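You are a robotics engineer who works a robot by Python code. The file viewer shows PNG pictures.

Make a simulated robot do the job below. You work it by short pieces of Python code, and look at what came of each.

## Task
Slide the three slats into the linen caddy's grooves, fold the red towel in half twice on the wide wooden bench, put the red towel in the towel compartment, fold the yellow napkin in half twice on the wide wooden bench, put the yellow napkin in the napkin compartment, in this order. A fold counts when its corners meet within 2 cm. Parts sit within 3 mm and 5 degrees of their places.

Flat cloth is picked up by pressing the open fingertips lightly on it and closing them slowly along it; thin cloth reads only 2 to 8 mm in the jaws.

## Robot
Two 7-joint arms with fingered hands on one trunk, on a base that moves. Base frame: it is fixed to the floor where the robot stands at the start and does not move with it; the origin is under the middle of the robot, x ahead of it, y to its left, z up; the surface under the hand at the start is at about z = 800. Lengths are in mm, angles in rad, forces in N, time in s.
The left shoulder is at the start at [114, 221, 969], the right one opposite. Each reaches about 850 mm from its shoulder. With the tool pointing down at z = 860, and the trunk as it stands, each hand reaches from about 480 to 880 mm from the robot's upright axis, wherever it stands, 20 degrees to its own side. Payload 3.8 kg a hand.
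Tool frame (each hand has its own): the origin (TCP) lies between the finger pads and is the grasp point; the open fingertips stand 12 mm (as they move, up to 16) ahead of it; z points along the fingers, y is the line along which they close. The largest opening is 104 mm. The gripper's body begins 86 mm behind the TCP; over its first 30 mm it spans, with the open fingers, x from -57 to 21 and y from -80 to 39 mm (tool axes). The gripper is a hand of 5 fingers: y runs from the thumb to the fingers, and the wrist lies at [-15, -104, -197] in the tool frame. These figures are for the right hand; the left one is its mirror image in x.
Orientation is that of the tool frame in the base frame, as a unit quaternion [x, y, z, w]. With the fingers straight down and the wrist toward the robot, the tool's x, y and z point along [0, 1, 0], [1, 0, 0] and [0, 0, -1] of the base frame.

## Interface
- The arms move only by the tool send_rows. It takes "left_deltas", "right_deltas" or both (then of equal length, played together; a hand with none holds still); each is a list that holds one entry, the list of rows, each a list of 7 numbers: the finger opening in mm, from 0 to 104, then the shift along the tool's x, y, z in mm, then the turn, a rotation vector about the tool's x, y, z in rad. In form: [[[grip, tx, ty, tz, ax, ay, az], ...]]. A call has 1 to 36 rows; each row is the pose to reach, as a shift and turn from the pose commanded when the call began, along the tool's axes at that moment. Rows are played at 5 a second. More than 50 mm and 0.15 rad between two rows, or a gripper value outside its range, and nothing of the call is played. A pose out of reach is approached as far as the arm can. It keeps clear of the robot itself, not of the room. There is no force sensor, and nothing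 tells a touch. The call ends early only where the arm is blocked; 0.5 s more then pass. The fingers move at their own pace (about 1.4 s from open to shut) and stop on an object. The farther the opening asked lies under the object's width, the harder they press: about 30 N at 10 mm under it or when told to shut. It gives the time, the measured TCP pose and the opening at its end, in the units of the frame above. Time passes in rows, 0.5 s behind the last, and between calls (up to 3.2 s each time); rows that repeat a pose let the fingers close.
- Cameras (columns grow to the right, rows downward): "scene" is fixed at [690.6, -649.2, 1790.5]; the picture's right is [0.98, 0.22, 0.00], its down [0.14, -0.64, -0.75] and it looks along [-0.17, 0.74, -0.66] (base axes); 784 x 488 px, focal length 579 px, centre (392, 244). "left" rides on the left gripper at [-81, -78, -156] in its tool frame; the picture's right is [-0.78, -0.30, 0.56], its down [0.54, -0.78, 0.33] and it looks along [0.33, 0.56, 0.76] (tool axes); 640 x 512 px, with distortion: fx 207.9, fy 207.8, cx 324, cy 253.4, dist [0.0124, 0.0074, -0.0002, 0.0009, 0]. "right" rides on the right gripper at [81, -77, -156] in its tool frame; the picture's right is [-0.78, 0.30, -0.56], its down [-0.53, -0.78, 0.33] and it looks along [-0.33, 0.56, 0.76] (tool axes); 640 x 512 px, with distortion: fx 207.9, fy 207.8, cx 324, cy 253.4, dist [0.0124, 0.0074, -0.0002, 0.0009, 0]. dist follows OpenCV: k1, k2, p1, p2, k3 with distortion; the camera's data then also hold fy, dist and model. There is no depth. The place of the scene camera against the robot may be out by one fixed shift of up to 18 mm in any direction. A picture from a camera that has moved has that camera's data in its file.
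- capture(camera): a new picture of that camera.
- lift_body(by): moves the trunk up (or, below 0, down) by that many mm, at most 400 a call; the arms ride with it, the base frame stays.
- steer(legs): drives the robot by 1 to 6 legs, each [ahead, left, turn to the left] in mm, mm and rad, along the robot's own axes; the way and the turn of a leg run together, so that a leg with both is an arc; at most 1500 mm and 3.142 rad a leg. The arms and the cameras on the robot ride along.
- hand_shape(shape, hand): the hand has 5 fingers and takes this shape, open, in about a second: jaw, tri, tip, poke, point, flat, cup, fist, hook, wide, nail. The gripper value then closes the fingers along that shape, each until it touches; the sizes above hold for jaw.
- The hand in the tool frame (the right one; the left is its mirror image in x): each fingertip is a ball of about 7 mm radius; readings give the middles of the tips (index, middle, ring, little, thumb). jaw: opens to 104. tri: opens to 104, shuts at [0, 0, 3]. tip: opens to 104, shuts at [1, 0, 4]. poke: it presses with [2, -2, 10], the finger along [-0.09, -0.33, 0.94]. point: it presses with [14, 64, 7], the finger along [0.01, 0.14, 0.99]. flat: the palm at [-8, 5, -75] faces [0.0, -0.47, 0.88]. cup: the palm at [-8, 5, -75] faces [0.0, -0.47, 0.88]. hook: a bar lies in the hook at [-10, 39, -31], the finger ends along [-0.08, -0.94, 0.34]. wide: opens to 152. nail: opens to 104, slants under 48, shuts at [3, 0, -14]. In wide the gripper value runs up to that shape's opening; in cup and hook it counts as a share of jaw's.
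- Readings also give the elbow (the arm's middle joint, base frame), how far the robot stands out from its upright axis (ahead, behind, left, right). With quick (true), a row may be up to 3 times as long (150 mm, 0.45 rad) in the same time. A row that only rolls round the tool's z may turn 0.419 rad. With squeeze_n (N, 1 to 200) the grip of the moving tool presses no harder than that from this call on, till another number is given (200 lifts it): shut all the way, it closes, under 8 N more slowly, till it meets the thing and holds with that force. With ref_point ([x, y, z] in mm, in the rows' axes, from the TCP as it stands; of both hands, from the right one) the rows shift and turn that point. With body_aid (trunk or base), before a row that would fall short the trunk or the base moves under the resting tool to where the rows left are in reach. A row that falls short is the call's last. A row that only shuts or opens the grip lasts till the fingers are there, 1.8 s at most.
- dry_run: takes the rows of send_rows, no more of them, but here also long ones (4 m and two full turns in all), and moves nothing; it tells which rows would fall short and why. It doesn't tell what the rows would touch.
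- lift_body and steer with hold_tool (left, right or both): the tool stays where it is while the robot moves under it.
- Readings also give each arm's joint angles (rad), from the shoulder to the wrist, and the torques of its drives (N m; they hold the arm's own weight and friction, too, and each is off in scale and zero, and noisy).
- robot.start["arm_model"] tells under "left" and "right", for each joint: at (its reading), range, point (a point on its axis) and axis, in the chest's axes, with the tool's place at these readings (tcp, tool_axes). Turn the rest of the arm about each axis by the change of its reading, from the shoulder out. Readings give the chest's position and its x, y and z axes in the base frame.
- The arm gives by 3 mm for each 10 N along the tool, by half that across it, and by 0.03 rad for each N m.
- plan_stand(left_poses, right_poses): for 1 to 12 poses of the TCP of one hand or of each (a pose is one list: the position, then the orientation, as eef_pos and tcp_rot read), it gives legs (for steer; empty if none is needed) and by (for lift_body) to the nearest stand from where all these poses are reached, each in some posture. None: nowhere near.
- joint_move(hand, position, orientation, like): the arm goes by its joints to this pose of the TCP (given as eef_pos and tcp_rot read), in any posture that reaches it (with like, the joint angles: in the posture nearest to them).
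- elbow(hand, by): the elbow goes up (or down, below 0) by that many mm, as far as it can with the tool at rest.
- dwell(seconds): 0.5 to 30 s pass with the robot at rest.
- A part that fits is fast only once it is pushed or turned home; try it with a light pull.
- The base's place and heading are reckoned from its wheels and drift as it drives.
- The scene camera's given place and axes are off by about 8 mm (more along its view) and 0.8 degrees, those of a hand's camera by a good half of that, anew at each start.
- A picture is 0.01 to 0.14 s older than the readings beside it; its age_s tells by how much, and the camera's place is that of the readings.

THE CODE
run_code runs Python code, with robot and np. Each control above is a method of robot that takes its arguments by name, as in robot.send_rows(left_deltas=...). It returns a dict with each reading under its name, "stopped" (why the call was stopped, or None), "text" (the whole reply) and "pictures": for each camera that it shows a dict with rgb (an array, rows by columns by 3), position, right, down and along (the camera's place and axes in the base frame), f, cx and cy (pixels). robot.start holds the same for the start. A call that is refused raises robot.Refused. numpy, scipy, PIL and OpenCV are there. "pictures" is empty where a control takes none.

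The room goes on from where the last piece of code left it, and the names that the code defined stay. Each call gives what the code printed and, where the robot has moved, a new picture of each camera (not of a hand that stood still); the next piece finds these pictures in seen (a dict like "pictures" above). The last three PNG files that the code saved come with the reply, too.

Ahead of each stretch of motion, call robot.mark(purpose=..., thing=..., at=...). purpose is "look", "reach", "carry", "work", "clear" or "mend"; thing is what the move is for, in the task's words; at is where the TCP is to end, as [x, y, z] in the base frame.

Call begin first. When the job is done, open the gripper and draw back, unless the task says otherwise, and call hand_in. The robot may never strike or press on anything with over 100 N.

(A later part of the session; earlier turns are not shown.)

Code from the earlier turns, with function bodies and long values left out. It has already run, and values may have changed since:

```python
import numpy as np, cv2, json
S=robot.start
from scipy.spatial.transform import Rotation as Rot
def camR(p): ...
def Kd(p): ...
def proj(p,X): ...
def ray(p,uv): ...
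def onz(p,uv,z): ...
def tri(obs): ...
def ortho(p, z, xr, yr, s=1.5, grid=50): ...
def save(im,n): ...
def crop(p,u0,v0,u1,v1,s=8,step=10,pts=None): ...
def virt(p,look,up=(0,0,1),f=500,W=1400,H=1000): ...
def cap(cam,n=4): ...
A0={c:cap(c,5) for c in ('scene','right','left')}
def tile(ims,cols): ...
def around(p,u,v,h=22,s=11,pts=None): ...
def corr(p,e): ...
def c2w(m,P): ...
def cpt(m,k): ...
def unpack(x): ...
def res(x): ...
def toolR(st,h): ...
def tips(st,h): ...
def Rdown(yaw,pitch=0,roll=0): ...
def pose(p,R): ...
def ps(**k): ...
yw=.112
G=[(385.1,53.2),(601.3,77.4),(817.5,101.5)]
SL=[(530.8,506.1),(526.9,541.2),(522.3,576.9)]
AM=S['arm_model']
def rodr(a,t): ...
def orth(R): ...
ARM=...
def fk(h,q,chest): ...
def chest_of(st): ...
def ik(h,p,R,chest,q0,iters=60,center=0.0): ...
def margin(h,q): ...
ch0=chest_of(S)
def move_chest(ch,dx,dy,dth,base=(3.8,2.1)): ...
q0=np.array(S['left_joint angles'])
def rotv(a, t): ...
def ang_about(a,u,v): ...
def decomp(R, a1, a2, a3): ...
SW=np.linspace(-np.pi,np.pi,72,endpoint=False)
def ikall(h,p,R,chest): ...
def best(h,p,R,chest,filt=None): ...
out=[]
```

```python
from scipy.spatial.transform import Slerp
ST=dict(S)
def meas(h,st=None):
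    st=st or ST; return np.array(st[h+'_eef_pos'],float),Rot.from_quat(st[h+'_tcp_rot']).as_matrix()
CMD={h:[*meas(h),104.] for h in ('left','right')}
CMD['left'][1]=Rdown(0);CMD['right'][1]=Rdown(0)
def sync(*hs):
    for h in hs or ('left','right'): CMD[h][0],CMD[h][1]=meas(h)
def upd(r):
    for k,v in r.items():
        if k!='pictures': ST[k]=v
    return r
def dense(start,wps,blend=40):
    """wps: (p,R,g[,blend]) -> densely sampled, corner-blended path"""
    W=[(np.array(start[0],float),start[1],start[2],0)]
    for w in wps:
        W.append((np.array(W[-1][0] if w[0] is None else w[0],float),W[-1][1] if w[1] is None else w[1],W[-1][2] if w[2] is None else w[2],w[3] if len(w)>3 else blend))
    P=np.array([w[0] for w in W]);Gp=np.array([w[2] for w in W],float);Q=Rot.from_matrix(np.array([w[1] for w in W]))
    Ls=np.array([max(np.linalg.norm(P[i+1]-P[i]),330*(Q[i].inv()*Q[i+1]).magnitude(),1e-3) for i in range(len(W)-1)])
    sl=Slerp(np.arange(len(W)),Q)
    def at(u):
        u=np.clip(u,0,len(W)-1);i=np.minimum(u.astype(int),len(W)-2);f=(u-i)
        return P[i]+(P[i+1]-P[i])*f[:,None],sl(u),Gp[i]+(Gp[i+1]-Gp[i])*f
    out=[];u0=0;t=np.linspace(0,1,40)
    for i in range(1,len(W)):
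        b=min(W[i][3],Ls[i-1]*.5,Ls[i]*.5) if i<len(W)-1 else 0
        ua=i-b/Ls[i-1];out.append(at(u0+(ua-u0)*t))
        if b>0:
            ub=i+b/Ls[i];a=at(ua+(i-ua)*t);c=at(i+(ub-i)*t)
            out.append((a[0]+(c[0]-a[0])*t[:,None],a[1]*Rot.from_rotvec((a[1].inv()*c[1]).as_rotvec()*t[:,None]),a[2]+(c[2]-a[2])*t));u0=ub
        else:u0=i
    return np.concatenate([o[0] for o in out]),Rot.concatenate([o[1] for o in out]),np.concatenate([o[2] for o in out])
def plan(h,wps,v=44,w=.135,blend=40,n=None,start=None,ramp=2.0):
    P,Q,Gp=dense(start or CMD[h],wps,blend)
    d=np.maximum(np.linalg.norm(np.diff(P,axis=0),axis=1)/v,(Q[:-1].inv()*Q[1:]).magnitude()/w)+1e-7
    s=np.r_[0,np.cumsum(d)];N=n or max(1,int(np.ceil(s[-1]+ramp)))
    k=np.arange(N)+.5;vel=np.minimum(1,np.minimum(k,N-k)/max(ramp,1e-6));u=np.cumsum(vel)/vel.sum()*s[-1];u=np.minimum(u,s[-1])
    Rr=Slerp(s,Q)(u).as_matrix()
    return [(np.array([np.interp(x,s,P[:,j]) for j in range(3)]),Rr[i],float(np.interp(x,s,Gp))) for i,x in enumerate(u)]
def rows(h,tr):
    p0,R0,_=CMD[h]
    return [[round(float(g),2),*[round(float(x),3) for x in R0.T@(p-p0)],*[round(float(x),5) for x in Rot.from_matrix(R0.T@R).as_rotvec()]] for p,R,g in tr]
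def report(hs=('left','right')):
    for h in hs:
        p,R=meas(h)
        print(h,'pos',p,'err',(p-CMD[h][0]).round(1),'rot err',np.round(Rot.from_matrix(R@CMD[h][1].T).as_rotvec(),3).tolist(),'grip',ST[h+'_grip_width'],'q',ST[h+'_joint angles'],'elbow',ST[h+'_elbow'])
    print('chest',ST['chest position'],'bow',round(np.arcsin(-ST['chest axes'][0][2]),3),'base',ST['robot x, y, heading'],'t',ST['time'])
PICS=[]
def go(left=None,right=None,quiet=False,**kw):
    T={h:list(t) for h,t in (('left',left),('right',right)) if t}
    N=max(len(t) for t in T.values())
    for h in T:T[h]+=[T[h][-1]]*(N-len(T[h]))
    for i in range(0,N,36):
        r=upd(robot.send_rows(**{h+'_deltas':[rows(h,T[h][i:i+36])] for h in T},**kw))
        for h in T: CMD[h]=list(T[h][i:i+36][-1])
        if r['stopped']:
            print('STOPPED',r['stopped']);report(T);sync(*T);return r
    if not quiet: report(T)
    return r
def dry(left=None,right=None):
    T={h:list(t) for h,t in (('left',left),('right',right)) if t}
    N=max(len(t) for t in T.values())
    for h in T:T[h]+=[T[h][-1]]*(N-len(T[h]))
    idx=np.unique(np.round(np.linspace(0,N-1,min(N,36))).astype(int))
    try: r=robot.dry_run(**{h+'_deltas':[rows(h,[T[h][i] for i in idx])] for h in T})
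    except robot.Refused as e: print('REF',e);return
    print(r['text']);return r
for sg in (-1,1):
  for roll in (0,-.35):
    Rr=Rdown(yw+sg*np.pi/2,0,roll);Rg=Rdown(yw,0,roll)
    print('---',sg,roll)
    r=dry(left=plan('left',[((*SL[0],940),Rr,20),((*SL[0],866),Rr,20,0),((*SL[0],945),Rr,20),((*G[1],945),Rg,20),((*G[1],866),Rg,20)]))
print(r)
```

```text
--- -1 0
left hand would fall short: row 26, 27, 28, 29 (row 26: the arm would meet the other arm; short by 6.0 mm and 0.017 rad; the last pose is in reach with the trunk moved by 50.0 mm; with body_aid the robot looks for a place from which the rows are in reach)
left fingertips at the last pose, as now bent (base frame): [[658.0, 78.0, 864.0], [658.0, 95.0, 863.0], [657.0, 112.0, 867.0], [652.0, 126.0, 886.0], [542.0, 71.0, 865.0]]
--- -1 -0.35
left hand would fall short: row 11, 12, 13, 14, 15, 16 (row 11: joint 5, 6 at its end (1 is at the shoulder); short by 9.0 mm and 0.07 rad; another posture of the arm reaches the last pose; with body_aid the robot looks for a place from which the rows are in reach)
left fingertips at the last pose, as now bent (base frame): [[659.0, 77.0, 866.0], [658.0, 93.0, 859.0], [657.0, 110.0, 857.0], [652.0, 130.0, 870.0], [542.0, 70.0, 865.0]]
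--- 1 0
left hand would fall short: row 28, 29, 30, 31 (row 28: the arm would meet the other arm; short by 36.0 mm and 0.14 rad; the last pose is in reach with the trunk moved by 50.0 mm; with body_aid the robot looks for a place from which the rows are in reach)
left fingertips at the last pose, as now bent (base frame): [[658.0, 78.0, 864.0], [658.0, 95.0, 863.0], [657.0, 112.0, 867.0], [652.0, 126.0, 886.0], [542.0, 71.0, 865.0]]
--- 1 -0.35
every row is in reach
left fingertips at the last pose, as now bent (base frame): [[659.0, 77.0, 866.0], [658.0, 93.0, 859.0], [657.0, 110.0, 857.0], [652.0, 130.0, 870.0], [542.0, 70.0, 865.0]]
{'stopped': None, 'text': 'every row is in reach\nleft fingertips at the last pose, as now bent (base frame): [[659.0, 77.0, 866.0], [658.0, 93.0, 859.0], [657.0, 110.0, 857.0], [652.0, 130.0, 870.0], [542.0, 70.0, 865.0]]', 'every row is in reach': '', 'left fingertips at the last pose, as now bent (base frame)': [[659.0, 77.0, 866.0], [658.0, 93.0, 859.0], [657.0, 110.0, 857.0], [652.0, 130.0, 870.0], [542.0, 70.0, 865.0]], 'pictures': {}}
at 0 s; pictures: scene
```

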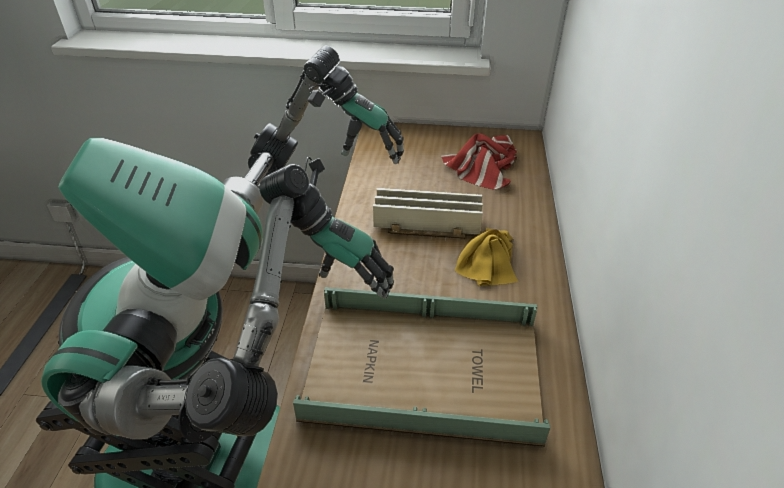

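```python
park=plan('right',[((480,-300,1000),Rdown(0),104)])
for gi in (2,0):
 for sg in (1,-1):
  for roll in (0,-.2,-.35):
    Rr=Rdown(yw+sg*np.pi/2,0,roll);Rg=Rdown(yw,0,roll)
    print('---',gi,sg,roll)
    tr=plan('left',[((*SL[0],940),Rr,20),((*SL[0],866),Rr,20,0),((*SL[0],935),Rr,20),((*G[gi],935),Rg,20),((*G[gi],866),Rg,20)])
    idx=np.unique(np.round(np.linspace(0,len(tr)-1,36)).astype(int));pk=park+[park[-1]]*100
    print(robot.dry_run(left_deltas=[rows('left',[tr[i] for i in idx])],right_deltas=[rows('right',[pk[i] for i in idx])])['text'].split('\n')[0])
```

```text
--- 2 1 0
left hand would fall short: row 24, 25, 26, 27, 28, 29, 30 (row 24: joint 2 at its end (1 is at the shoulder); short by 4.0 mm and 0.017 rad; another posture of the arm reaches the last pose; with body_aid the robot looks for a place from which the rows are in reach)
--- 2 1 -0.2
left hand would fall short: row 27, 28, 29, 30, 31 (row 27: joint 2 at its end (1 is at the shoulder); short by 39.0 mm and 0.122 rad; another posture of the arm reaches the last pose; with body_aid the robot looks for a place from which the rows are in reach)
--- 2 1 -0.35
left hand would fall short: row 27, 28, 29, 30, 31 (row 27: joint 2 at its end (1 is at the shoulder); short by 7.0 mm and 0.017 rad; another posture of the arm reaches the last pose; with body_aid the robot looks for a place from which the rows are in reach)
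--- 2 -1 0
left hand would fall short: row 25, 26, 27, 28, 29 (row 25: joint 2 at its end (1 is at the shoulder); short by 41.0 mm and 0.122 rad; another posture of the arm reaches the last pose; with body_aid the robot looks for a place from which the rows are in reach)
--- 2 -1 -0.2
left hand would fall short: row 12, 15, 25, 26, 27, 28, 29 (row 12: joint 5, 6 at its end (1 is at the shoulder); short by 8.0 mm and 0.035 rad; another posture of the arm reaches the last pose; with body_aid the robot looks for a place from which the rows are in reach)
--- 2 -1 -0.35
left hand would fall short: row 11, 12, 13, 14, 15, 16, 25, 26, 27, 28, 29 (row 11: joint 5, 6 at its end (1 is at the shoulder); short by 8.0 mm and 0.052 rad; another posture of the arm reaches the last pose; with body_aid the robot looks for a place from which the rows are in reach)
--- 0 1 0
left hand would fall short: row 27, 28, 29, 30 (row 27: the arm would meet the robot's body; short by 31.0 mm and 0.105 rad; another posture of the arm reaches the last pose; with body_aid the robot looks for a place from which the rows are in reach)
--- 0 1 -0.2
left hand would fall short: row 27, 28, 29, 30 (row 27: the arm would meet the robot's body; short by 23.0 mm and 0.087 rad; the last pose is in reach with the trunk moved by 150.0 mm; with body_aid the robot looks for a place from which the rows are in reach)
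--- 0 1 -0.35
left hand would fall short: row 24, 25, 26, 27, 28, 29, 30, 31 (row 24: joint 4 at its end (1 is at the shoulder); short by 19.0 mm and 0.07 rad; the last pose is in reach with the trunk moved by 150.0 mm; with body_aid the robot looks for a place from which the rows are in reach)
--- 0 -1 0
left hand would fall short: row 26, 27, 28, 29 (row 26: the arm would meet the robot's body; short by 13.0 mm and 0.052 rad; another posture of the arm reaches the last pose; with body_aid the robot looks for a place from which the rows are in reach)
--- 0 -1 -0.2
left hand would fall short: row 12, 27, 28, 29 (row 12: joint 5, 6 at its end (1 is at the shoulder); short by 8.0 mm and 0.035 rad; the last pose is in reach with the trunk moved by 150.0 mm; with body_aid the robot looks for a place from which the rows are in reach)
--- 0 -1 -0.35
left hand would fall short: row 11, 12, 13, 14, 15, 25, 26, 27, 28, 29 (row 11: joint 5, 6 at its end (1 is at the shoulder); short by 8.0 mm and 0.052 rad; the last pose is in reach with the trunk moved by 150.0 mm; with body_aid the robot looks for a place from which the rows are in reach)
at 0 s; pictures: scene
```

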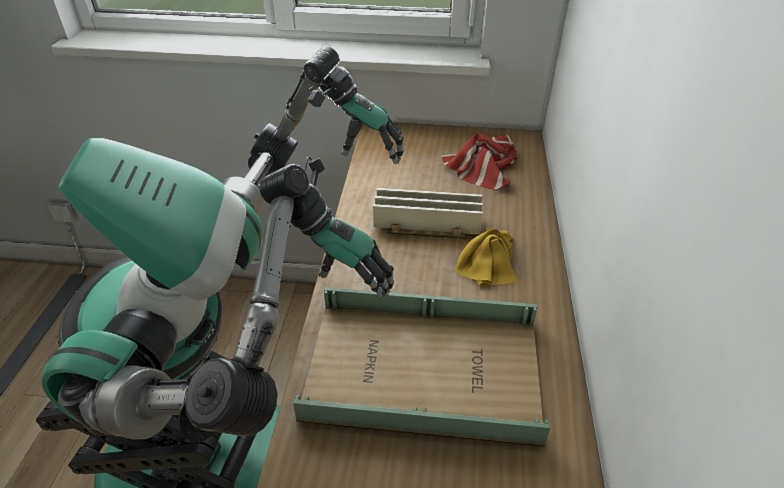

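```python
def as_if(p,R,dx,dy,th):
    b=np.array([*ST['robot x, y, heading'][:2],0]);Rz=rodr([0,0,1],-th)
    return pose(b+Rz@(np.array(p,float)-b-[dx,dy,0]),Rz@R)
import time
t0=time.time()
for sg in (-1,1):
 for roll in (0,-.2):
  for dy,th in [(150,-.4),(200,-.5),(250,-.5),(250,-.65),(300,-.65),(200,-.7)]:
    dx=-.112*dy
    P=[as_if((*s,z),Rdown(yw+sg*np.pi/2,0,roll),dx,dy,th) for z in (862,935) for s in (SL[0],SL[2])]+[as_if((*g,z),Rdown(yw,0,roll),dx,dy,th) for z in (862,935) for g in G]
    print(sg,roll,dy,th,ps(left_poses=P).replace('\n',' '))
print(time.time()-t0)
```

```text
-1 0 150 -0.4 legs: [[75.0, 75.0, 0.0], [0.0, 0.0, -0.262]] by: 100.0
-1 0 200 -0.5 legs: [[75.0, 75.0, 0.0], [0.0, 0.0, -0.262]] by: 100.0
-1 0 250 -0.5 legs: [[75.0, 75.0, 0.0], [0.0, 0.0, -0.524]] by: 100.0
-1 0 250 -0.65 legs: [[75.0, 75.0, 0.0], [0.0, 0.0, -0.262]] by: 100.0
-1 0 300 -0.65 legs: [[75.0, 75.0, 0.0], [0.0, 0.0, -0.262]] by: 0.0
-1 0 200 -0.7 legs: [[75.0, 75.0, 0.0]] by: 100.0
-1 -0.2 150 -0.4 legs: [[75.0, 150.0, 0.0], [0.0, 0.0, -0.262]] by: 100.0
-1 -0.2 200 -0.5 legs: [[75.0, 75.0, 0.0], [0.0, 0.0, -0.262]] by: 100.0
-1 -0.2 250 -0.5 legs: [[75.0, 75.0, 0.0], [0.0, 0.0, -0.262]] by: 100.0
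-1 -0.2 250 -0.65 legs: [[75.0, 75.0, 0.0]] by: 100.0
-1 -0.2 300 -0.65 legs: [[75.0, 75.0, 0.0], [0.0, 0.0, -0.262]] by: 100.0
-1 -0.2 200 -0.7 legs: [[75.0, 150.0, 0.0]] by: 100.0
1 0 150 -0.4 legs: [[75.0, 75.0, 0.0], [0.0, 0.0, -0.262]] by: 100.0
1 0 200 -0.5 legs: [[75.0, 75.0, 0.0], [0.0, 0.0, -0.262]] by: 100.0
1 0 250 -0.5 legs: [[75.0, 0.0, 0.0], [0.0, 0.0, -0.262]] by: 100.0
1 0 250 -0.65 legs: [[0.0, 75.0, 0.0], [0.0, 0.0, -0.524]] by: 0.0
1 0 300 -0.65 legs: [[75.0, 0.0, 0.0], [0.0, 0.0, -0.262]] by: 0.0
1 0 200 -0.7 legs: [[75.0, 75.0, 0.0]] by: 100.0
1 -0.2 150 -0.4 legs: [[75.0, 75.0, 0.0]] by: 100.0
1 -0.2 200 -0.5 legs: [[0.0, 75.0, 0.0], [0.0, 0.0, -0.262]] by: 0.0
1 -0.2 250 -0.5 legs: [[0.0, 75.0, 0.0], [0.0, 0.0, -0.524]] by: 0.0
1 -0.2 250 -0.65 legs: [[75.0, 0.0, 0.0]] by: 100.0
1 -0.2 300 -0.65 legs: [[0.0, 75.0, 0.0], [0.0, 0.0, -0.524]] by: 0.0
1 -0.2 200 -0.7 legs: [[75.0, 75.0, 0.0]] by: 200.0
10.573990106582642
at 0 s; pictures: scene
```

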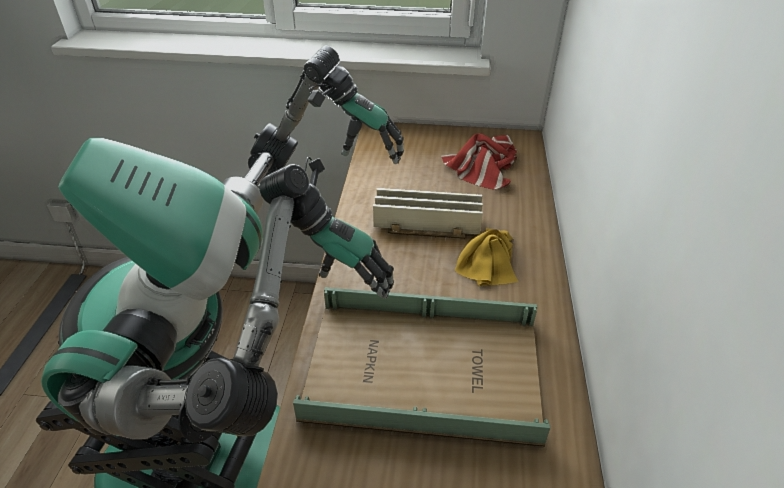

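```python
pk=(320,-400,1000)
tr=plan('right',[(pk,Rdown(.45),104)])
r=dry(right=tr)
if 'every row' in r['text']:
    robot.mark(purpose='clear',thing='linen caddy',at=list(pk))
    go(right=tr)
    B1=cap('right',3)
    save(cv2.resize(B1['rgb'],None,fx=2.2,fy=2.2,interpolation=cv2.INTER_CUBIC),'r.png')
```

```text
right hand would fall short: row 12, 13 (row 12: joint 1, 7 at its end (1 is at the shoulder); short by 23.0 mm and 0.017 rad; another posture of the arm reaches the last pose; with body_aid the robot looks for a place from which the rows are in reach)
right fingertips at the last pose, as now bent (base frame): [[370.0, -371.0, 998.0], [378.0, -386.0, 997.0], [385.0, -401.0, 1001.0], [390.0, -415.0, 1020.0], [267.0, -427.0, 999.0]]
at 0 s; pictures: scene
```

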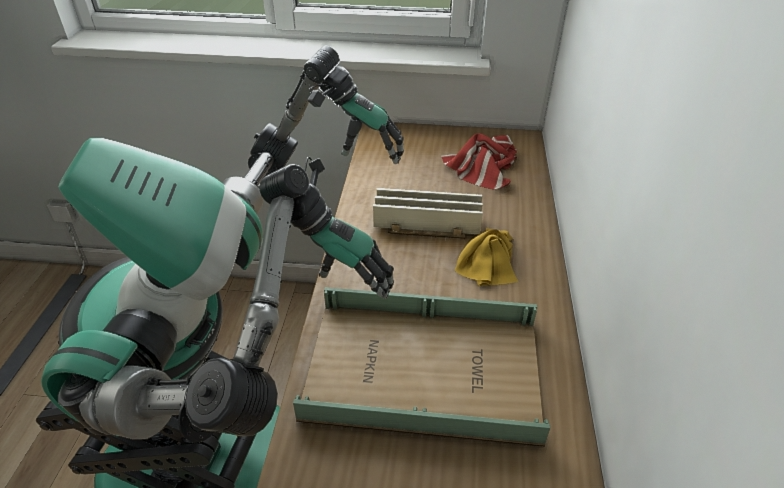

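```python
CAMT={}
for h in ('left','right'):
    p,R=meas(h,S);R=Rdown(0) if h=='left' else R
    CAMT[h]=(R.T@(A0[h]['position']-p),camR(A0[h])@R)
def vcam(h,p,R):
    q={k:v for k,v in A0[h].items() if k!='rgb'};q['position']=np.array(p)+R@CAMT[h][0];q['right'],q['down'],q['along']=CAMT[h][1]@R.T;return q
out=[]
for x in (300,350,400):
 for y in (-350,-420,-480):
  for z in (900,950,1000):
   for yaw in (0,.3,.6):
    for pit in (0,-.3):
        R=Rdown(yaw,pit)
        m,q,el=best('right',(x,y,z),R,ch0,lambda Q,e:Q[:,5]<0)
        m2,q2,el2=best('right',(x,y,z),R,ch0,lambda Q,e:Q[:,5]>0)
        c=vcam('right',(x,y,z),R)
        if m>0: out.append((m,m2,(x,y,z),yaw,pit,q,el.round(),c['position'].round(),proj(c,[450,0,0]).round()))
out.sort(key=lambda t:-t[0])
for o in out[:25]:print(round(o[0],2),round(o[1],2),*o[2:])
```

```text
0.56 0.53 (400, -480, 900) 0.6 0 [ 1.9   2.   -1.17  1.9   2.1  -1.39 -0.65] [  17. -498.  985.] [ 292. -457. 1058.] [166. 230.]
0.56 0.53 (400, -480, 950) 0.6 0 [ 1.67  1.99 -0.87  1.82  2.2  -1.45 -0.63] [  25. -497. 1015.] [ 292. -457. 1108.] [166. 234.]
0.56 0.53 (400, -480, 1000) 0.6 -0.3 [ 2.02  2.   -1.05  1.78  2.3  -1.41 -0.66] [  15. -498.  977.] [ 256. -482. 1129.] [111. 299.]
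0.55 0.42 (400, -420, 1000) 0.6 0 [ 1.44  2.02 -0.54  1.9   2.29 -1.43 -0.46] [  29. -492. 1047.] [ 292. -397. 1158.] [172. 250.]
0.55 0.55 (400, -480, 900) 0.6 -0.3 [-0.6   1.01  1.52  1.92  2.08 -1.4  -0.71] [   8. -485.  896.] [ 256. -482. 1029.] [112. 287.]
0.55 0.29 (400, -480, 950) 0.3 0 [ 1.98  1.98 -1.05  1.94  1.95 -1.46 -0.25] [  21. -499.  982.] [ 303. -426. 1108.] [125. 245.]
0.54 0.32 (400, -480, 1000) 0.3 -0.3 [ 2.4   2.03 -1.25  1.96  1.96 -1.41 -0.27] [  18. -496.  932.] [ 262. -439. 1129.] [ 51. 318.]
0.54 0.3 (400, -480, 1000) 0.3 0 [ 1.55  2.03 -0.64  1.84  2.12 -1.44 -0.29] [  20. -491. 1035.] [ 303. -426. 1158.] [127. 250.]
0.53 0.14 (400, -480, 1000) 0 0 [ 1.63  2.03 -0.66  1.94  1.92 -1.44  0.07] [  14. -491. 1027.] [ 324. -400. 1158.] [ 85. 272.]
0.53 0.44 (400, -420, 1000) 0.6 -0.3 [ 2.14  2.01 -1.1   1.98  2.25 -1.35 -0.48] [  13. -497.  964.] [ 256. -422. 1129.] [117. 311.]
0.52 0.51 (400, -480, 950) 0.6 -0.3 [ 2.42  2.04 -1.43  1.86  2.15 -1.44 -0.65] [  18. -495.  925.] [ 256. -482. 1079.] [112. 293.]
0.51 0.49 (400, -480, 1000) 0.6 0 [ 1.39  2.01 -0.56  1.71  2.3  -1.5  -0.63] [  34. -492. 1049.] [ 292. -457. 1158.] [166. 238.]
0.51 0.41 (400, -420, 950) 0.6 0 [ 1.58  2.05 -0.78  2.01  2.24 -1.33 -0.5 ] [  14. -490. 1031.] [ 292. -397. 1108.] [172. 246.]
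0.51 0.2 (400, -420, 1000) 0.3 0 [ 1.57  2.02 -0.59  2.01  2.1  -1.41 -0.1 ] [  20. -492. 1034.] [ 303. -366. 1158.] [138. 260.]
0.49 0.49 (350, -480, 900) 0.6 -0.3 [-0.56  0.88  1.58  1.99  2.09 -1.52 -0.72] [ -19. -465.  873.] [ 206. -482. 1029.] [130. 283.]
0.49 0.32 (400, -480, 900) 0.3 0 [ 2.04  2.05 -1.24  2.02  1.91 -1.34 -0.29] [   3. -493.  969.] [ 303. -426. 1058.] [123. 241.]
0.47 0.29 (350, -480, 1000) 0.3 -0.3 [-0.64  1.01  1.91  2.02  2.   -1.53 -0.28] [  -3. -483.  908.] [ 212. -439. 1129.] [ 72. 308.]
0.47 0.33 (400, -480, 950) 0.3 -0.3 [-0.55  1.01  1.65  2.05  1.88 -1.39 -0.31] [  10. -485.  893.] [ 262. -439. 1079.] [ 50. 312.]
0.46 0.46 (350, -480, 950) 0.6 -0.3 [-0.67  0.97  1.75  1.93  2.17 -1.54 -0.65] [  -9. -479.  903.] [ 206. -482. 1079.] [129. 289.]
0.46 0.37 (350, -420, 1000) 0.6 0 [ 1.7   2.1  -0.7   2.    2.32 -1.52 -0.46] [  -8. -483. 1024.] [ 242. -397. 1158.] [184. 246.]
0.46 0.16 (400, -480, 950) 0 0 [ 1.78  2.08 -0.9   2.05  1.86 -1.33  0.07] [  -3. -488. 1008.] [ 324. -400. 1108.] [ 81. 269.]
0.46 0.37 (350, -420, 1000) 0.6 -0.3 [ 2.43  2.1  -1.22  2.06  2.22 -1.52 -0.42] [   1. -488.  921.] [ 206. -422. 1129.] [134. 306.]
0.46 0.46 (350, -480, 950) 0.6 0 [ 1.87  2.11 -1.    1.91  2.21 -1.52 -0.64] [ -12. -485.  995.] [ 242. -457. 1108.] [179. 231.]
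0.46 0.46 (300, -480, 900) 0.6 -0.3 [-0.7   0.74  1.71  2.04  2.2  -1.55 -0.8 ] [ -60. -440.  879.] [ 156. -482. 1029.] [146. 279.]
0.45 0.28 (350, -480, 950) 0.3 0 [ 2.15  2.1  -1.12  2.03  1.97 -1.55 -0.28] [ -11. -486.  957.] [ 253. -426. 1108.] [138. 239.]
at 0 s; pictures: none, as the robot has not moved
```

```python
for pk,yaw,pit in [((370,-380,1000),.6,-.3),((390,-380,1000),.6,-.2),((400,-380,1000),.6,0),((400,-340,1000),.7,-.2)]:
    tr=plan('right',[(pk,Rdown(yaw,pit),104)])
    r=dry(right=tr)
    if 'every row' in r['text']:
        robot.mark(purpose='clear',thing='linen caddy',at=list(pk))
        go(right=tr)
        B1=cap('right',3)
        save(cv2.resize(B1['rgb'],None,fx=2.2,fy=2.2,interpolation=cv2.INTER_CUBIC),'r.png')
        break
```

```text
right hand would fall short: row 11, 12, 13 (row 11: joint 7 at its end (1 is at the shoulder); short by 36.0 mm and 0.052 rad; another posture of the arm reaches the last pose; with body_aid the robot looks for a place from which the rows are in reach)
right fingertips at the last pose, as now bent (base frame): [[413.0, -345.0, 1016.0], [424.0, -358.0, 1015.0], [432.0, -373.0, 1019.0], [435.0, -389.0, 1036.0], [324.0, -413.0, 982.0]]
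right hand would fall short: row 11, 12, 13 (row 11: joint 7 at its end (1 is at the shoulder); short by 37.0 mm and 0.052 rad; another posture of the arm reaches the last pose; with body_aid the robot looks for a place from which the rows are in reach)
right fingertips at the last pose, as now bent (base frame): [[434.0, -344.0, 1010.0], [445.0, -358.0, 1009.0], [454.0, -372.0, 1013.0], [457.0, -388.0, 1031.0], [343.0, -414.0, 988.0]]
right hand would fall short: row 11, 12, 13 (row 11: joint 7 at its end (1 is at the shoulder); short by 26.0 mm and 0.035 rad; another posture of the arm reaches the last pose; with body_aid the robot looks for a place from which the rows are in reach)
right fingertips at the last pose, as now bent (base frame): [[445.0, -344.0, 998.0], [455.0, -357.0, 997.0], [465.0, -371.0, 1001.0], [471.0, -385.0, 1020.0], [351.0, -415.0, 999.0]]
right hand would fall short: row 10, 11, 12 (row 10: joint 7 at its end (1 is at the shoulder); short by 29.0 mm and 0.052 rad; another posture of the arm reaches the last pose; with body_aid the robot looks for a place from which the rows are in reach)
right fingertips at the last pose, as now bent (base frame): [[440.0, -300.0, 1010.0], [452.0, -312.0, 1009.0], [462.0, -326.0, 1013.0], [468.0, -341.0, 1031.0], [356.0, -379.0, 988.0]]
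at 0 s; pictures: scene
```

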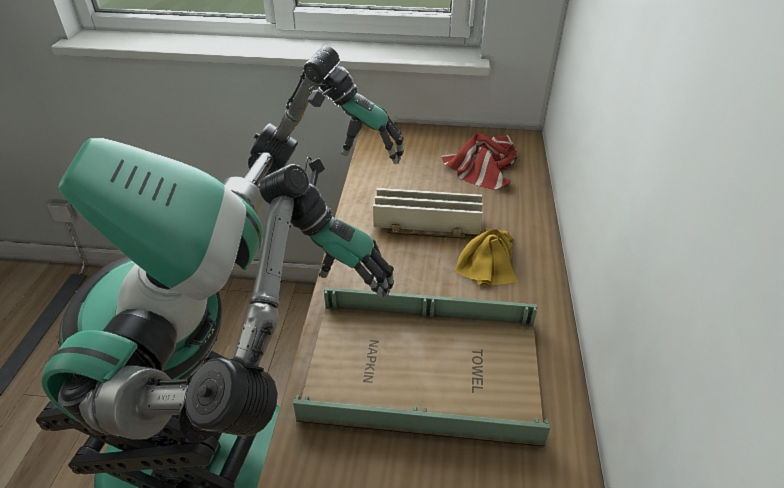

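```python
qr=np.array(ST['right_joint angles'])
def jsim(h,q0,q1,chest,n=21):
    P=np.array([fk(h,q0+(q1-q0)*t,chest)[0] for t in np.linspace(0,1,n)])
    a,b=P[0],P[-1];t=np.clip((P-a)@(b-a)/((b-a)@(b-a)),0,1)
    return P,np.linalg.norm(P-(a+t[:,None]*(b-a)),axis=1).max()
out=[]
for x in (350,400,450):
 for y in (-350,-420,-480):
  for z in (950,1000,1080):
   for yaw in (0.,.3,.6):
    for pit in (0,-.3,-.6):
        Q,el=ikall('right',(x,y,z),Rdown(yaw,pit),ch0)
        lo,hi=ARM['right']['rng'].T
        k=(Q[:,5]<0)&(np.minimum(Q-lo,hi-Q).min(1)>.25) if len(Q) else []
        for q,e in list(zip(Q[k],el[k]))[::3]:
            P,d=jsim('right',qr,q,ch0,9)
            out.append((d,(x,y,z),yaw,pit,q,e.round(),P[:,2].min().round(),P[:,1].max().round()))
out.sort(key=lambda t:t[0])
for o in out[:12]:print(round(o[0]),*o[1:])
print(len(out))
```

```text
202 (450, -480, 1080) 0.0 -0.6 [-0.87  1.15  2.07  2.05  1.72 -1.09  0.11] [  18. -498.  952.] 1047.0 90.0
216 (400, -480, 1080) 0.0 -0.6 [-0.85  1.01  2.13  2.11  1.84 -1.14  0.05] [ -18. -482.  939.] 1047.0 95.0
228 (450, -420, 1080) 0.0 -0.6 [-0.61  1.22  1.91  2.21  1.57 -1.21  0.33] [  47. -505.  936.] 1047.0 94.0
237 (450, -420, 1080) 0.3 -0.6 [-0.78  1.2   1.99  2.04  1.98 -1.11 -0.1 ] [  36. -504.  948.] 1047.0 89.0
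237 (450, -480, 1080) 0.3 -0.6 [-0.51  1.24  1.77  1.85  1.95 -1.25 -0.25] [  59. -507.  931.] 1047.0 92.0
240 (400, -480, 1080) 0.3 -0.6 [-0.65  1.12  1.96  1.91  2.06 -1.29 -0.28] [  20. -496.  925.] 1047.0 94.0
242 (450, -480, 1000) 0.0 -0.6 [-0.62  0.98  1.69  2.2   1.61 -1.    0.05] [  -4. -480.  897.] 1000.0 101.0
244 (450, -420, 1000) 0.3 -0.6 [-0.69  1.01  1.72  2.19  1.95 -0.97 -0.22] [  -1. -485.  911.] 1000.0 97.0
245 (350, -480, 1080) 0.0 -0.6 [-0.71  0.93  2.14  2.15  1.89 -1.28  0.01] [ -30. -470.  911.] 1047.0 100.0
249 (450, -480, 1000) 0.3 -0.6 [-0.62  1.04  1.66  1.99  2.01 -1.06 -0.39] [  10. -488.  906.] 1000.0 97.0
250 (450, -420, 1000) 0.0 -0.3 [-0.87  1.22  1.97  2.2   1.62 -1.3   0.32] [  41. -505.  957.] 1000.0 94.0
251 (400, -420, 1000) 0.3 -0.6 [-0.79  0.84  1.85  2.26  2.11 -0.99 -0.31] [ -48. -459.  909.] 1000.0 100.0
794
at 0 s; pictures: none, as the robot has not moved
```

```python
o2=[o for o in out if o[4][0]>1.2 and o[4][1]<1.5]
for o in o2[:12]:print(round(o[0]),*o[1:])
o2=[o for o in out if o[4][0]>1.2 and o[4][1]>=1.5]
for o in o2[:6]:print(round(o[0]),*o[1:])
```

```text
377 (450, -350, 1080) 0.6 -0.3 [ 1.26  1.27  0.21  1.89  1.82 -1.74 -0.01] [ 194. -502.  941.] 1047.0 117.0
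258 (450, -420, 1080) 0.0 -0.6 [ 1.62  2.29 -0.65  2.21  1.98 -0.71  0.2 ] [ -48. -452. 1050.] 1047.0 58.0
261 (450, -480, 1080) 0.0 -0.6 [ 1.59  2.3  -0.73  2.05  2.16 -0.69 -0.08] [ -47. -452. 1053.] 1047.0 55.0
262 (450, -350, 1080) 0.3 -0.6 [ 1.53  2.29 -0.59  2.22  2.42 -0.65 -0.2 ] [ -40. -452. 1065.] 1047.0 56.0
267 (450, -420, 1080) 0.3 -0.6 [ 1.52  2.3  -0.7   2.04  2.59 -0.73 -0.5 ] [ -39. -453. 1065.] 1047.0 56.0
270 (450, -480, 1000) 0.0 -0.6 [ 1.88  2.29 -1.09  2.2   1.91 -0.64 -0.04] [ -56. -459.  995.] 1000.0 55.0
273 (450, -420, 1080) 0.0 -0.3 [ 1.26  2.28 -0.35  2.    2.16 -0.98  0.14] [ -10. -449. 1107.] 1047.0 63.0
at 0 s; pictures: none, as the robot has not moved
```

```python
robot.mark(purpose='reach',thing='slats',at=[406,421,1168])
r=upd(robot.lift_body(by=100));print(r['text']);sync()
ch1=chest_of(ST)
```

```text
time: 1.8
left_eef_pos: [407.0, 422.6, 1167.3]
left_tcp_rot: [0.708, 0.707, -0.001, 0.0]
left_grip_width: 103.7
left_shape: jaw
left_fingertips: [[-5.7, 57.3, 2.7], [11.3, 59.1, 4.2], [27.6, 59.9, -0.6], [43.2, 57.3, -19.7], [0.0, -59.2, 2.0]]
left_joint angles: [0.654, 1.651, 0.365, 1.861, 1.698, -1.71, 0.319]
left_joint torques: [6.37, 10.66, 5.93, -1.11, -0.14, 0.68, -0.08]
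left_elbow: [77.0, 511.2, 1133.7]
right_eef_pos: [470.1, 55.4, 1145.5]
right_tcp_rot: [0.707, 0.708, -0.002, 0.001]
right_grip_width: 103.6
right_shape: jaw
right_fingertips: [[5.9, 58.6, 2.7], [-11.5, 59.5, 3.9], [-27.9, 59.1, 0.1], [-43.2, 57.1, -18.8], [-0.1, -59.7, 1.6]]
right_joint angles: [2.227, 0.246, -1.299, 1.634, -1.751, 1.805, -1.803]
right_joint torques: [13.37, 1.61, 7.11, -2.41, -0.62, -0.18, 0.11]
right_elbow: [327.3, -265.5, 1224.9]
trunk travel left (down, up): [-175.0, 281.0]
robot x, y, heading: [3.8, 2.1, -0.001]
stands out: [547.0, 316.0, 575.0, 329.0]
chest position: [29.8, 1.6, 1101.2]
chest axes: [[0.9788, -0.0001, -0.205], [0.0, 1.0, -0.0004], [0.205, 0.0004, 0.9788]]
at 2 s; pictures: scene, right, left
```

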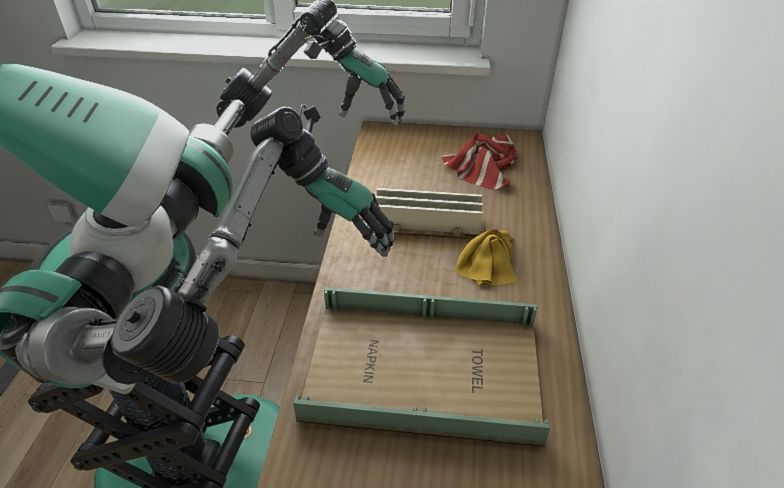

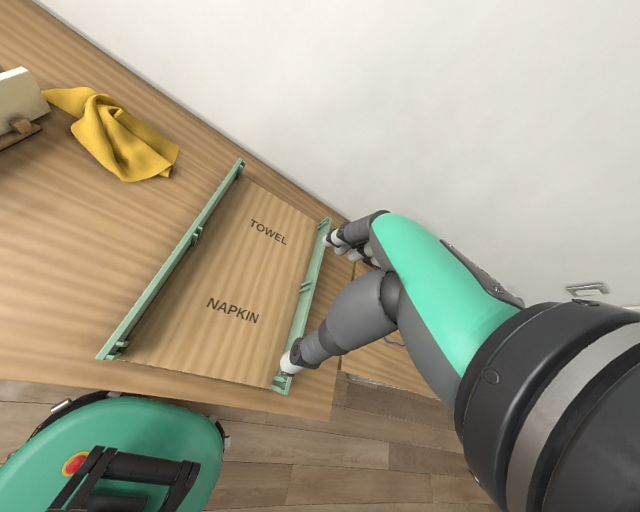

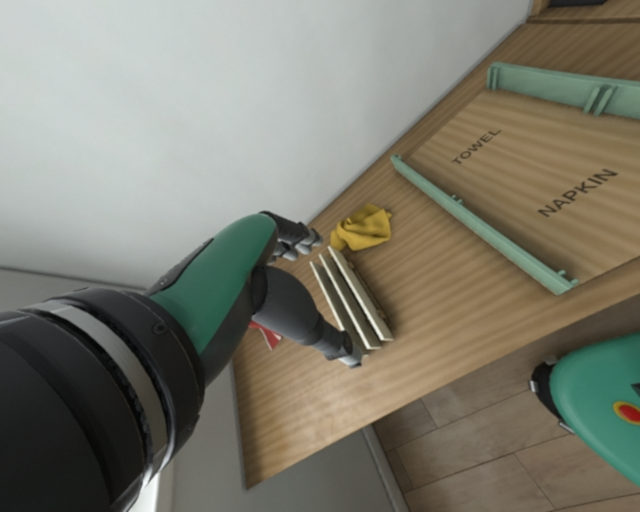

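```python
A1={c:cap(c,4) for c in ('scene','right','left')}
fam=lambda Q,e:(Q[:,5]<0)
out=[]
for sg in (-1,1):
 for roll in (0,-.15,-.3):
  for dy in range(100,451,50):
   for back in (0,-40):
    for th in np.arange(-1.2,-.29,.15):
        dx=-.112*dy-back
        ch=move_chest(ch1,dx,dy,th)
        ms=[best('left',(*p,z),Rdown(y,0,roll),ch,fam)[0] for p,y in [(SL[0],yw+sg*np.pi/2),(SL[2],yw+sg*np.pi/2),(G[0],yw),(G[1],yw),(G[2],yw)] for z in (865,930)]
        out.append((round(float(min(ms)),2),sg,roll,dy,back,round(float(th),2),np.round(ms,2)))
out.sort(key=lambda t:-t[0])
for o in [o for o in out if o[4]==0][:14]:print(*o)
print()
for o in [o for o in out if o[4]!=0][:8]:print(*o)
save(ortho(A1['right'],0,(-400,600),(-500,600),1.0),'r.png')
```

```text
0.32 1 0 300 0 -0.9 [0.33 0.33 0.36 0.36 0.36 0.36 0.5  0.46 0.32 0.32]
0.3 1 0 250 0 -0.75 [0.39 0.3  0.4  0.42 0.3  0.3  0.56 0.48 0.33 0.32]
0.29 1 0 350 0 -1.2 [0.32 0.32 0.34 0.34 0.29 0.29 0.64 0.55 0.5  0.5 ]
0.28 -1 -0.3 350 0 -0.9 [0.42 0.34 0.39 0.28 0.34 0.33 0.69 0.65 0.36 0.38]
0.27 -1 -0.3 300 0 -0.75 [0.52 0.47 0.46 0.4  0.28 0.27 0.7  0.66 0.36 0.38]
0.27 1 0 350 0 -1.05 [0.33 0.33 0.33 0.33 0.35 0.33 0.5  0.46 0.27 0.27]
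0.26 -1 -0.15 350 0 -1.05 [0.34 0.33 0.28 0.26 0.31 0.3  0.57 0.54 0.46 0.46]
0.25 -1 0 250 0 -0.75 [0.37 0.3  0.29 0.25 0.3  0.3  0.56 0.48 0.33 0.32]
0.25 -1 -0.15 300 0 -0.9 [0.38 0.34 0.33 0.27 0.25 0.25 0.58 0.54 0.49 0.5 ]
0.25 -1 -0.3 400 0 -1.05 [0.4  0.31 0.35 0.25 0.39 0.39 0.68 0.59 0.32 0.33]
0.24 -1 0 200 0 -0.6 [0.46 0.46 0.44 0.43 0.24 0.24 0.57 0.55 0.28 0.28]
0.24 -1 -0.3 400 0 -1.2 [0.35 0.25 0.35 0.24 0.26 0.25 0.64 0.63 0.53 0.54]
0.24 1 0 200 0 -0.6 [0.44 0.36 0.44 0.39 0.24 0.24 0.57 0.55 0.28 0.28]
0.24 1 -0.15 300 0 -0.9 [0.24 0.24 0.25 0.25 0.25 0.25 0.58 0.54 0.49 0.5 ]

0.35 -1 -0.3 300 -40 -0.6 [0.62 0.53 0.54 0.46 0.36 0.35 0.72 0.66 0.42 0.43]
0.35 -1 -0.3 350 -40 -0.75 [0.47 0.45 0.45 0.35 0.35 0.42 0.68 0.63 0.43 0.44]
0.32 -1 0 250 -40 -0.6 [0.42 0.38 0.32 0.32 0.38 0.38 0.54 0.53 0.38 0.38]
0.32 -1 -0.3 400 -40 -0.9 [0.47 0.36 0.43 0.32 0.37 0.41 0.64 0.61 0.41 0.42]
0.31 -1 0 200 -40 -0.45 [0.56 0.56 0.52 0.5  0.31 0.31 0.57 0.55 0.33 0.33]
0.31 -1 -0.15 300 -40 -0.75 [0.36 0.36 0.31 0.31 0.34 0.34 0.6  0.53 0.56 0.56]
0.31 1 0 200 -40 -0.45 [0.38 0.36 0.4  0.36 0.31 0.31 0.57 0.55 0.33 0.33]
0.3 -1 -0.3 450 -40 -1.05 [0.46 0.36 0.4  0.3  0.36 0.42 0.64 0.6  0.35 0.36]
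at 2 s; pictures: r.png
```

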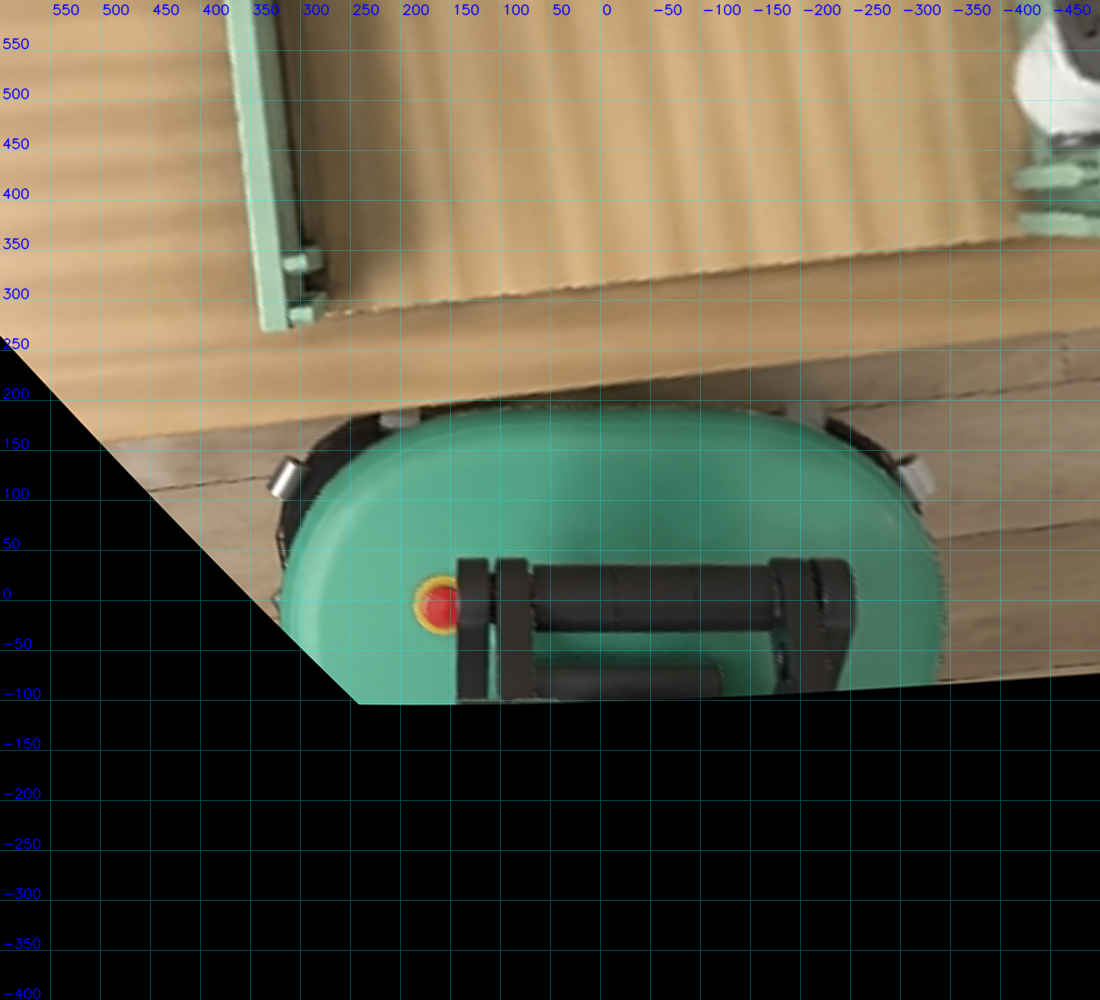

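```python
qr=np.array(ST['right_joint angles'])
out=[]
lo,hi=ARM['right']['rng'].T
for x in (400,470,540):
 for y in (-200,-280,-360):
  for z in (980,1080,1180):
   for yaw in (0.,.4):
    for pit in (0,-.4,-.8):
        Q,el=ikall('right',(x,y,z),Rdown(yaw,pit),ch1)
        if not len(Q):continue
        k=(Q[:,5]<0)&(np.minimum(Q-lo,hi-Q).min(1)>.25)&(Q[:,0]>.5)&(Q[:,1]<1.45)
        for q,e in list(zip(Q[k],el[k]))[::2]:
            P,d=jsim('right',qr,q,ch1,9)
            out.append((d,(x,y,z),yaw,pit,q,e.round(),P[:,2].min().round(),P[:,1].max().round()))
out.sort(key=lambda t:t[0])
for o in out[:16]:print(round(o[0]),*o[1:])
print(len(out))
```

```text
123 (540, -200, 980) 0.4 -0.4 [ 2.39  1.38 -2.13  2.24  1.05 -0.64  0.76] [ 142. -502. 1126.] 980.0 112.0
153 (540, -200, 980) 0.4 -0.4 [ 1.45  1.39 -1.14  2.24  1.05 -0.77  0.64] [ 146. -502. 1080.] 980.0 126.0
156 (540, -200, 980) 0.0 0 [ 2.59  0.98 -2.24  2.04  1.4  -1.06  1.07] [ 207. -450. 1212.] 980.0 171.0
161 (540, -200, 1080) 0.0 -0.4 [ 2.66  1.16 -2.08  2.24  1.07 -1.12  1.22] [ 169. -477. 1193.] 1080.0 157.0
171 (470, -200, 980) 0.4 0 [ 2.53  1.3  -2.09  2.24  1.51 -1.06  0.58] [ 154. -494. 1154.] 980.0 141.0
174 (540, -200, 980) 0.0 0 [ 2.33  1.06 -1.94  2.04  1.31 -1.19  1.04] [ 216. -461. 1172.] 980.0 169.0
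178 (540, -200, 980) 0.4 0 [ 2.56  1.06 -2.23  1.98  1.63 -0.89  0.49] [ 196. -464. 1195.] 980.0 156.0
182 (540, -200, 1080) 0.4 -0.4 [ 2.65  1.31 -2.1   2.15  1.41 -0.79  0.59] [ 144. -495. 1160.] 1080.0 128.0
187 (470, -200, 980) 0.4 0 [ 1.89  1.33 -1.42  2.24  1.43 -1.21  0.57] [ 166. -496. 1110.] 980.0 145.0
192 (540, -200, 980) 0.0 0 [ 2.01  1.09 -1.58  2.04  1.22 -1.33  0.99] [ 226. -465. 1130.] 980.0 166.0
194 (540, -200, 980) 0.4 0 [ 2.27  1.14 -1.88  1.98  1.52 -1.03  0.49] [ 204. -473. 1155.] 980.0 154.0
196 (540, -200, 1080) 0.0 -0.4 [ 2.24  1.21 -1.63  2.24  1.01 -1.24  1.14] [ 187. -482. 1151.] 1080.0 158.0
196 (540, -200, 980) 0.4 -0.4 [ 0.91  1.28 -0.55  2.24  1.02 -0.9   0.54] [ 151. -495. 1035.] 980.0 135.0
210 (540, -280, 980) 0.0 0 [ 2.48  1.24 -2.11  2.01  1.37 -1.13  0.81] [ 169. -487. 1159.] 980.0 139.0
212 (540, -200, 980) 0.4 0 [ 1.9   1.15 -1.46  1.98  1.42 -1.17  0.47] [ 213. -474. 1114.] 980.0 154.0
217 (540, -200, 1080) 0.0 0 [ 2.7   0.93 -2.12  1.9   1.63 -1.21  0.91] [ 197. -439. 1239.] 1080.0 181.0
299
at 2 s; pictures: none, as the robot has not moved
```

```python
def jmove(h,p,R,like=None):
    kw=dict(hand=h,position=[float(v) for v in p],orientation=[float(v) for v in Rot.from_matrix(R).as_quat()])
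    if like is not None: kw['like']=[float(v) for v in like]
    r=upd(robot.joint_move(**kw));CMD[h][0]=np.array(p,float);CMD[h][1]=R
    if r['stopped']: print('STOPPED',r['stopped']);sync(h)
    report([h]);return r
pk=(540,-205,1000)
robot.mark(purpose='clear',thing='linen caddy',at=list(pk))
r=jmove('right',pk,Rdown(.4,-.4),[2.1,1.35,-1.8,2.2,1.05,-.7,.7])
B1={c:cap(c,3) for c in ('right',)}
```

```text
right pos [ 540.4 -204.9 1000.5] err [0.4 0.1 0.5] rot err [0.002, 0.001, -0.0] grip 103.7 q [2.025, 1.41, -1.662, 2.225, 1.147, -0.74, 0.644] elbow [143.5, -505.8, 1109.1]
chest [31.4, 0.1, 1100.5] bow 0.208 base [3.8, 2.1, -0.001] t 6.2
at 6 s; pictures: scene, right
```

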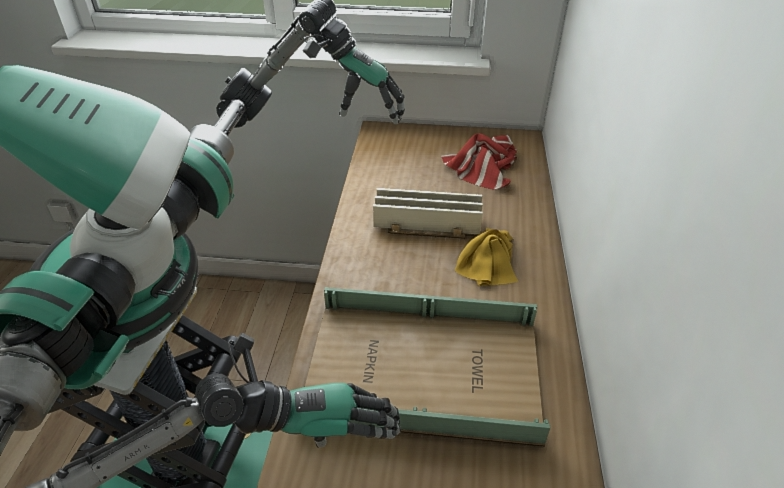

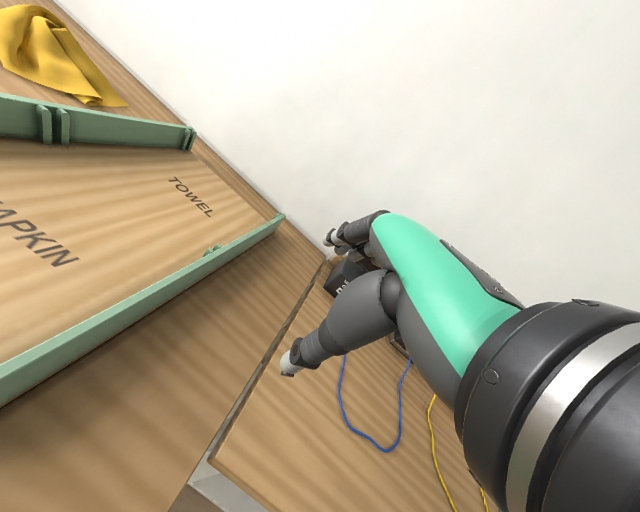

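```python
def leg_to(x,y,th):
    bx,by,bt=ST['robot x, y, heading'];d=rodr([0,0,1],-bt)[:2,:2]@np.array([x-bx,y-by]);t=th-bt
    V=np.eye(2) if abs(t)<1e-6 else np.array([[np.sin(t)/t,-(1-np.cos(t))/t],[(1-np.cos(t))/t,np.sin(t)/t]])
    v=np.linalg.solve(V,d);return [float(v[0]),float(v[1]),float(t)]
L=leg_to(-18,242,-.72);print(L)
robot.mark(purpose='reach',thing='slats',at=[562,292,1167])
r=upd(robot.steer(legs=[L]));print(r['stopped']);sync();report()
ch2=chest_of(ST)
A2={c:cap(c,4) for c in ('scene','right','left')}
```

```text
[-107.31829583225004, 221.53062434086291, -0.719]
None
left pos [ 566.1  282.4 1169.8] err [0. 0. 0.] rot err [0.0, 0.0, 0.0] grip 103.7 q [0.653, 1.658, 0.375, 1.857, 1.703, -1.71, 0.319] elbow [378.6, 566.1, 1133.3]
right pos [ 248.9 -273.6  999.8] err [0. 0. 0.] rot err [0.0, 0.0, 0.0] grip 103.7 q [2.023, 1.412, -1.662, 2.227, 1.147, -0.738, 0.644] elbow [-246.4, -234.2, 1107.7]
chest [5.0, 216.6, 1098.9] bow 0.209 base [-20.0, 237.9, -0.729] t 8.7
at 9 s; pictures: scene, right, left
```

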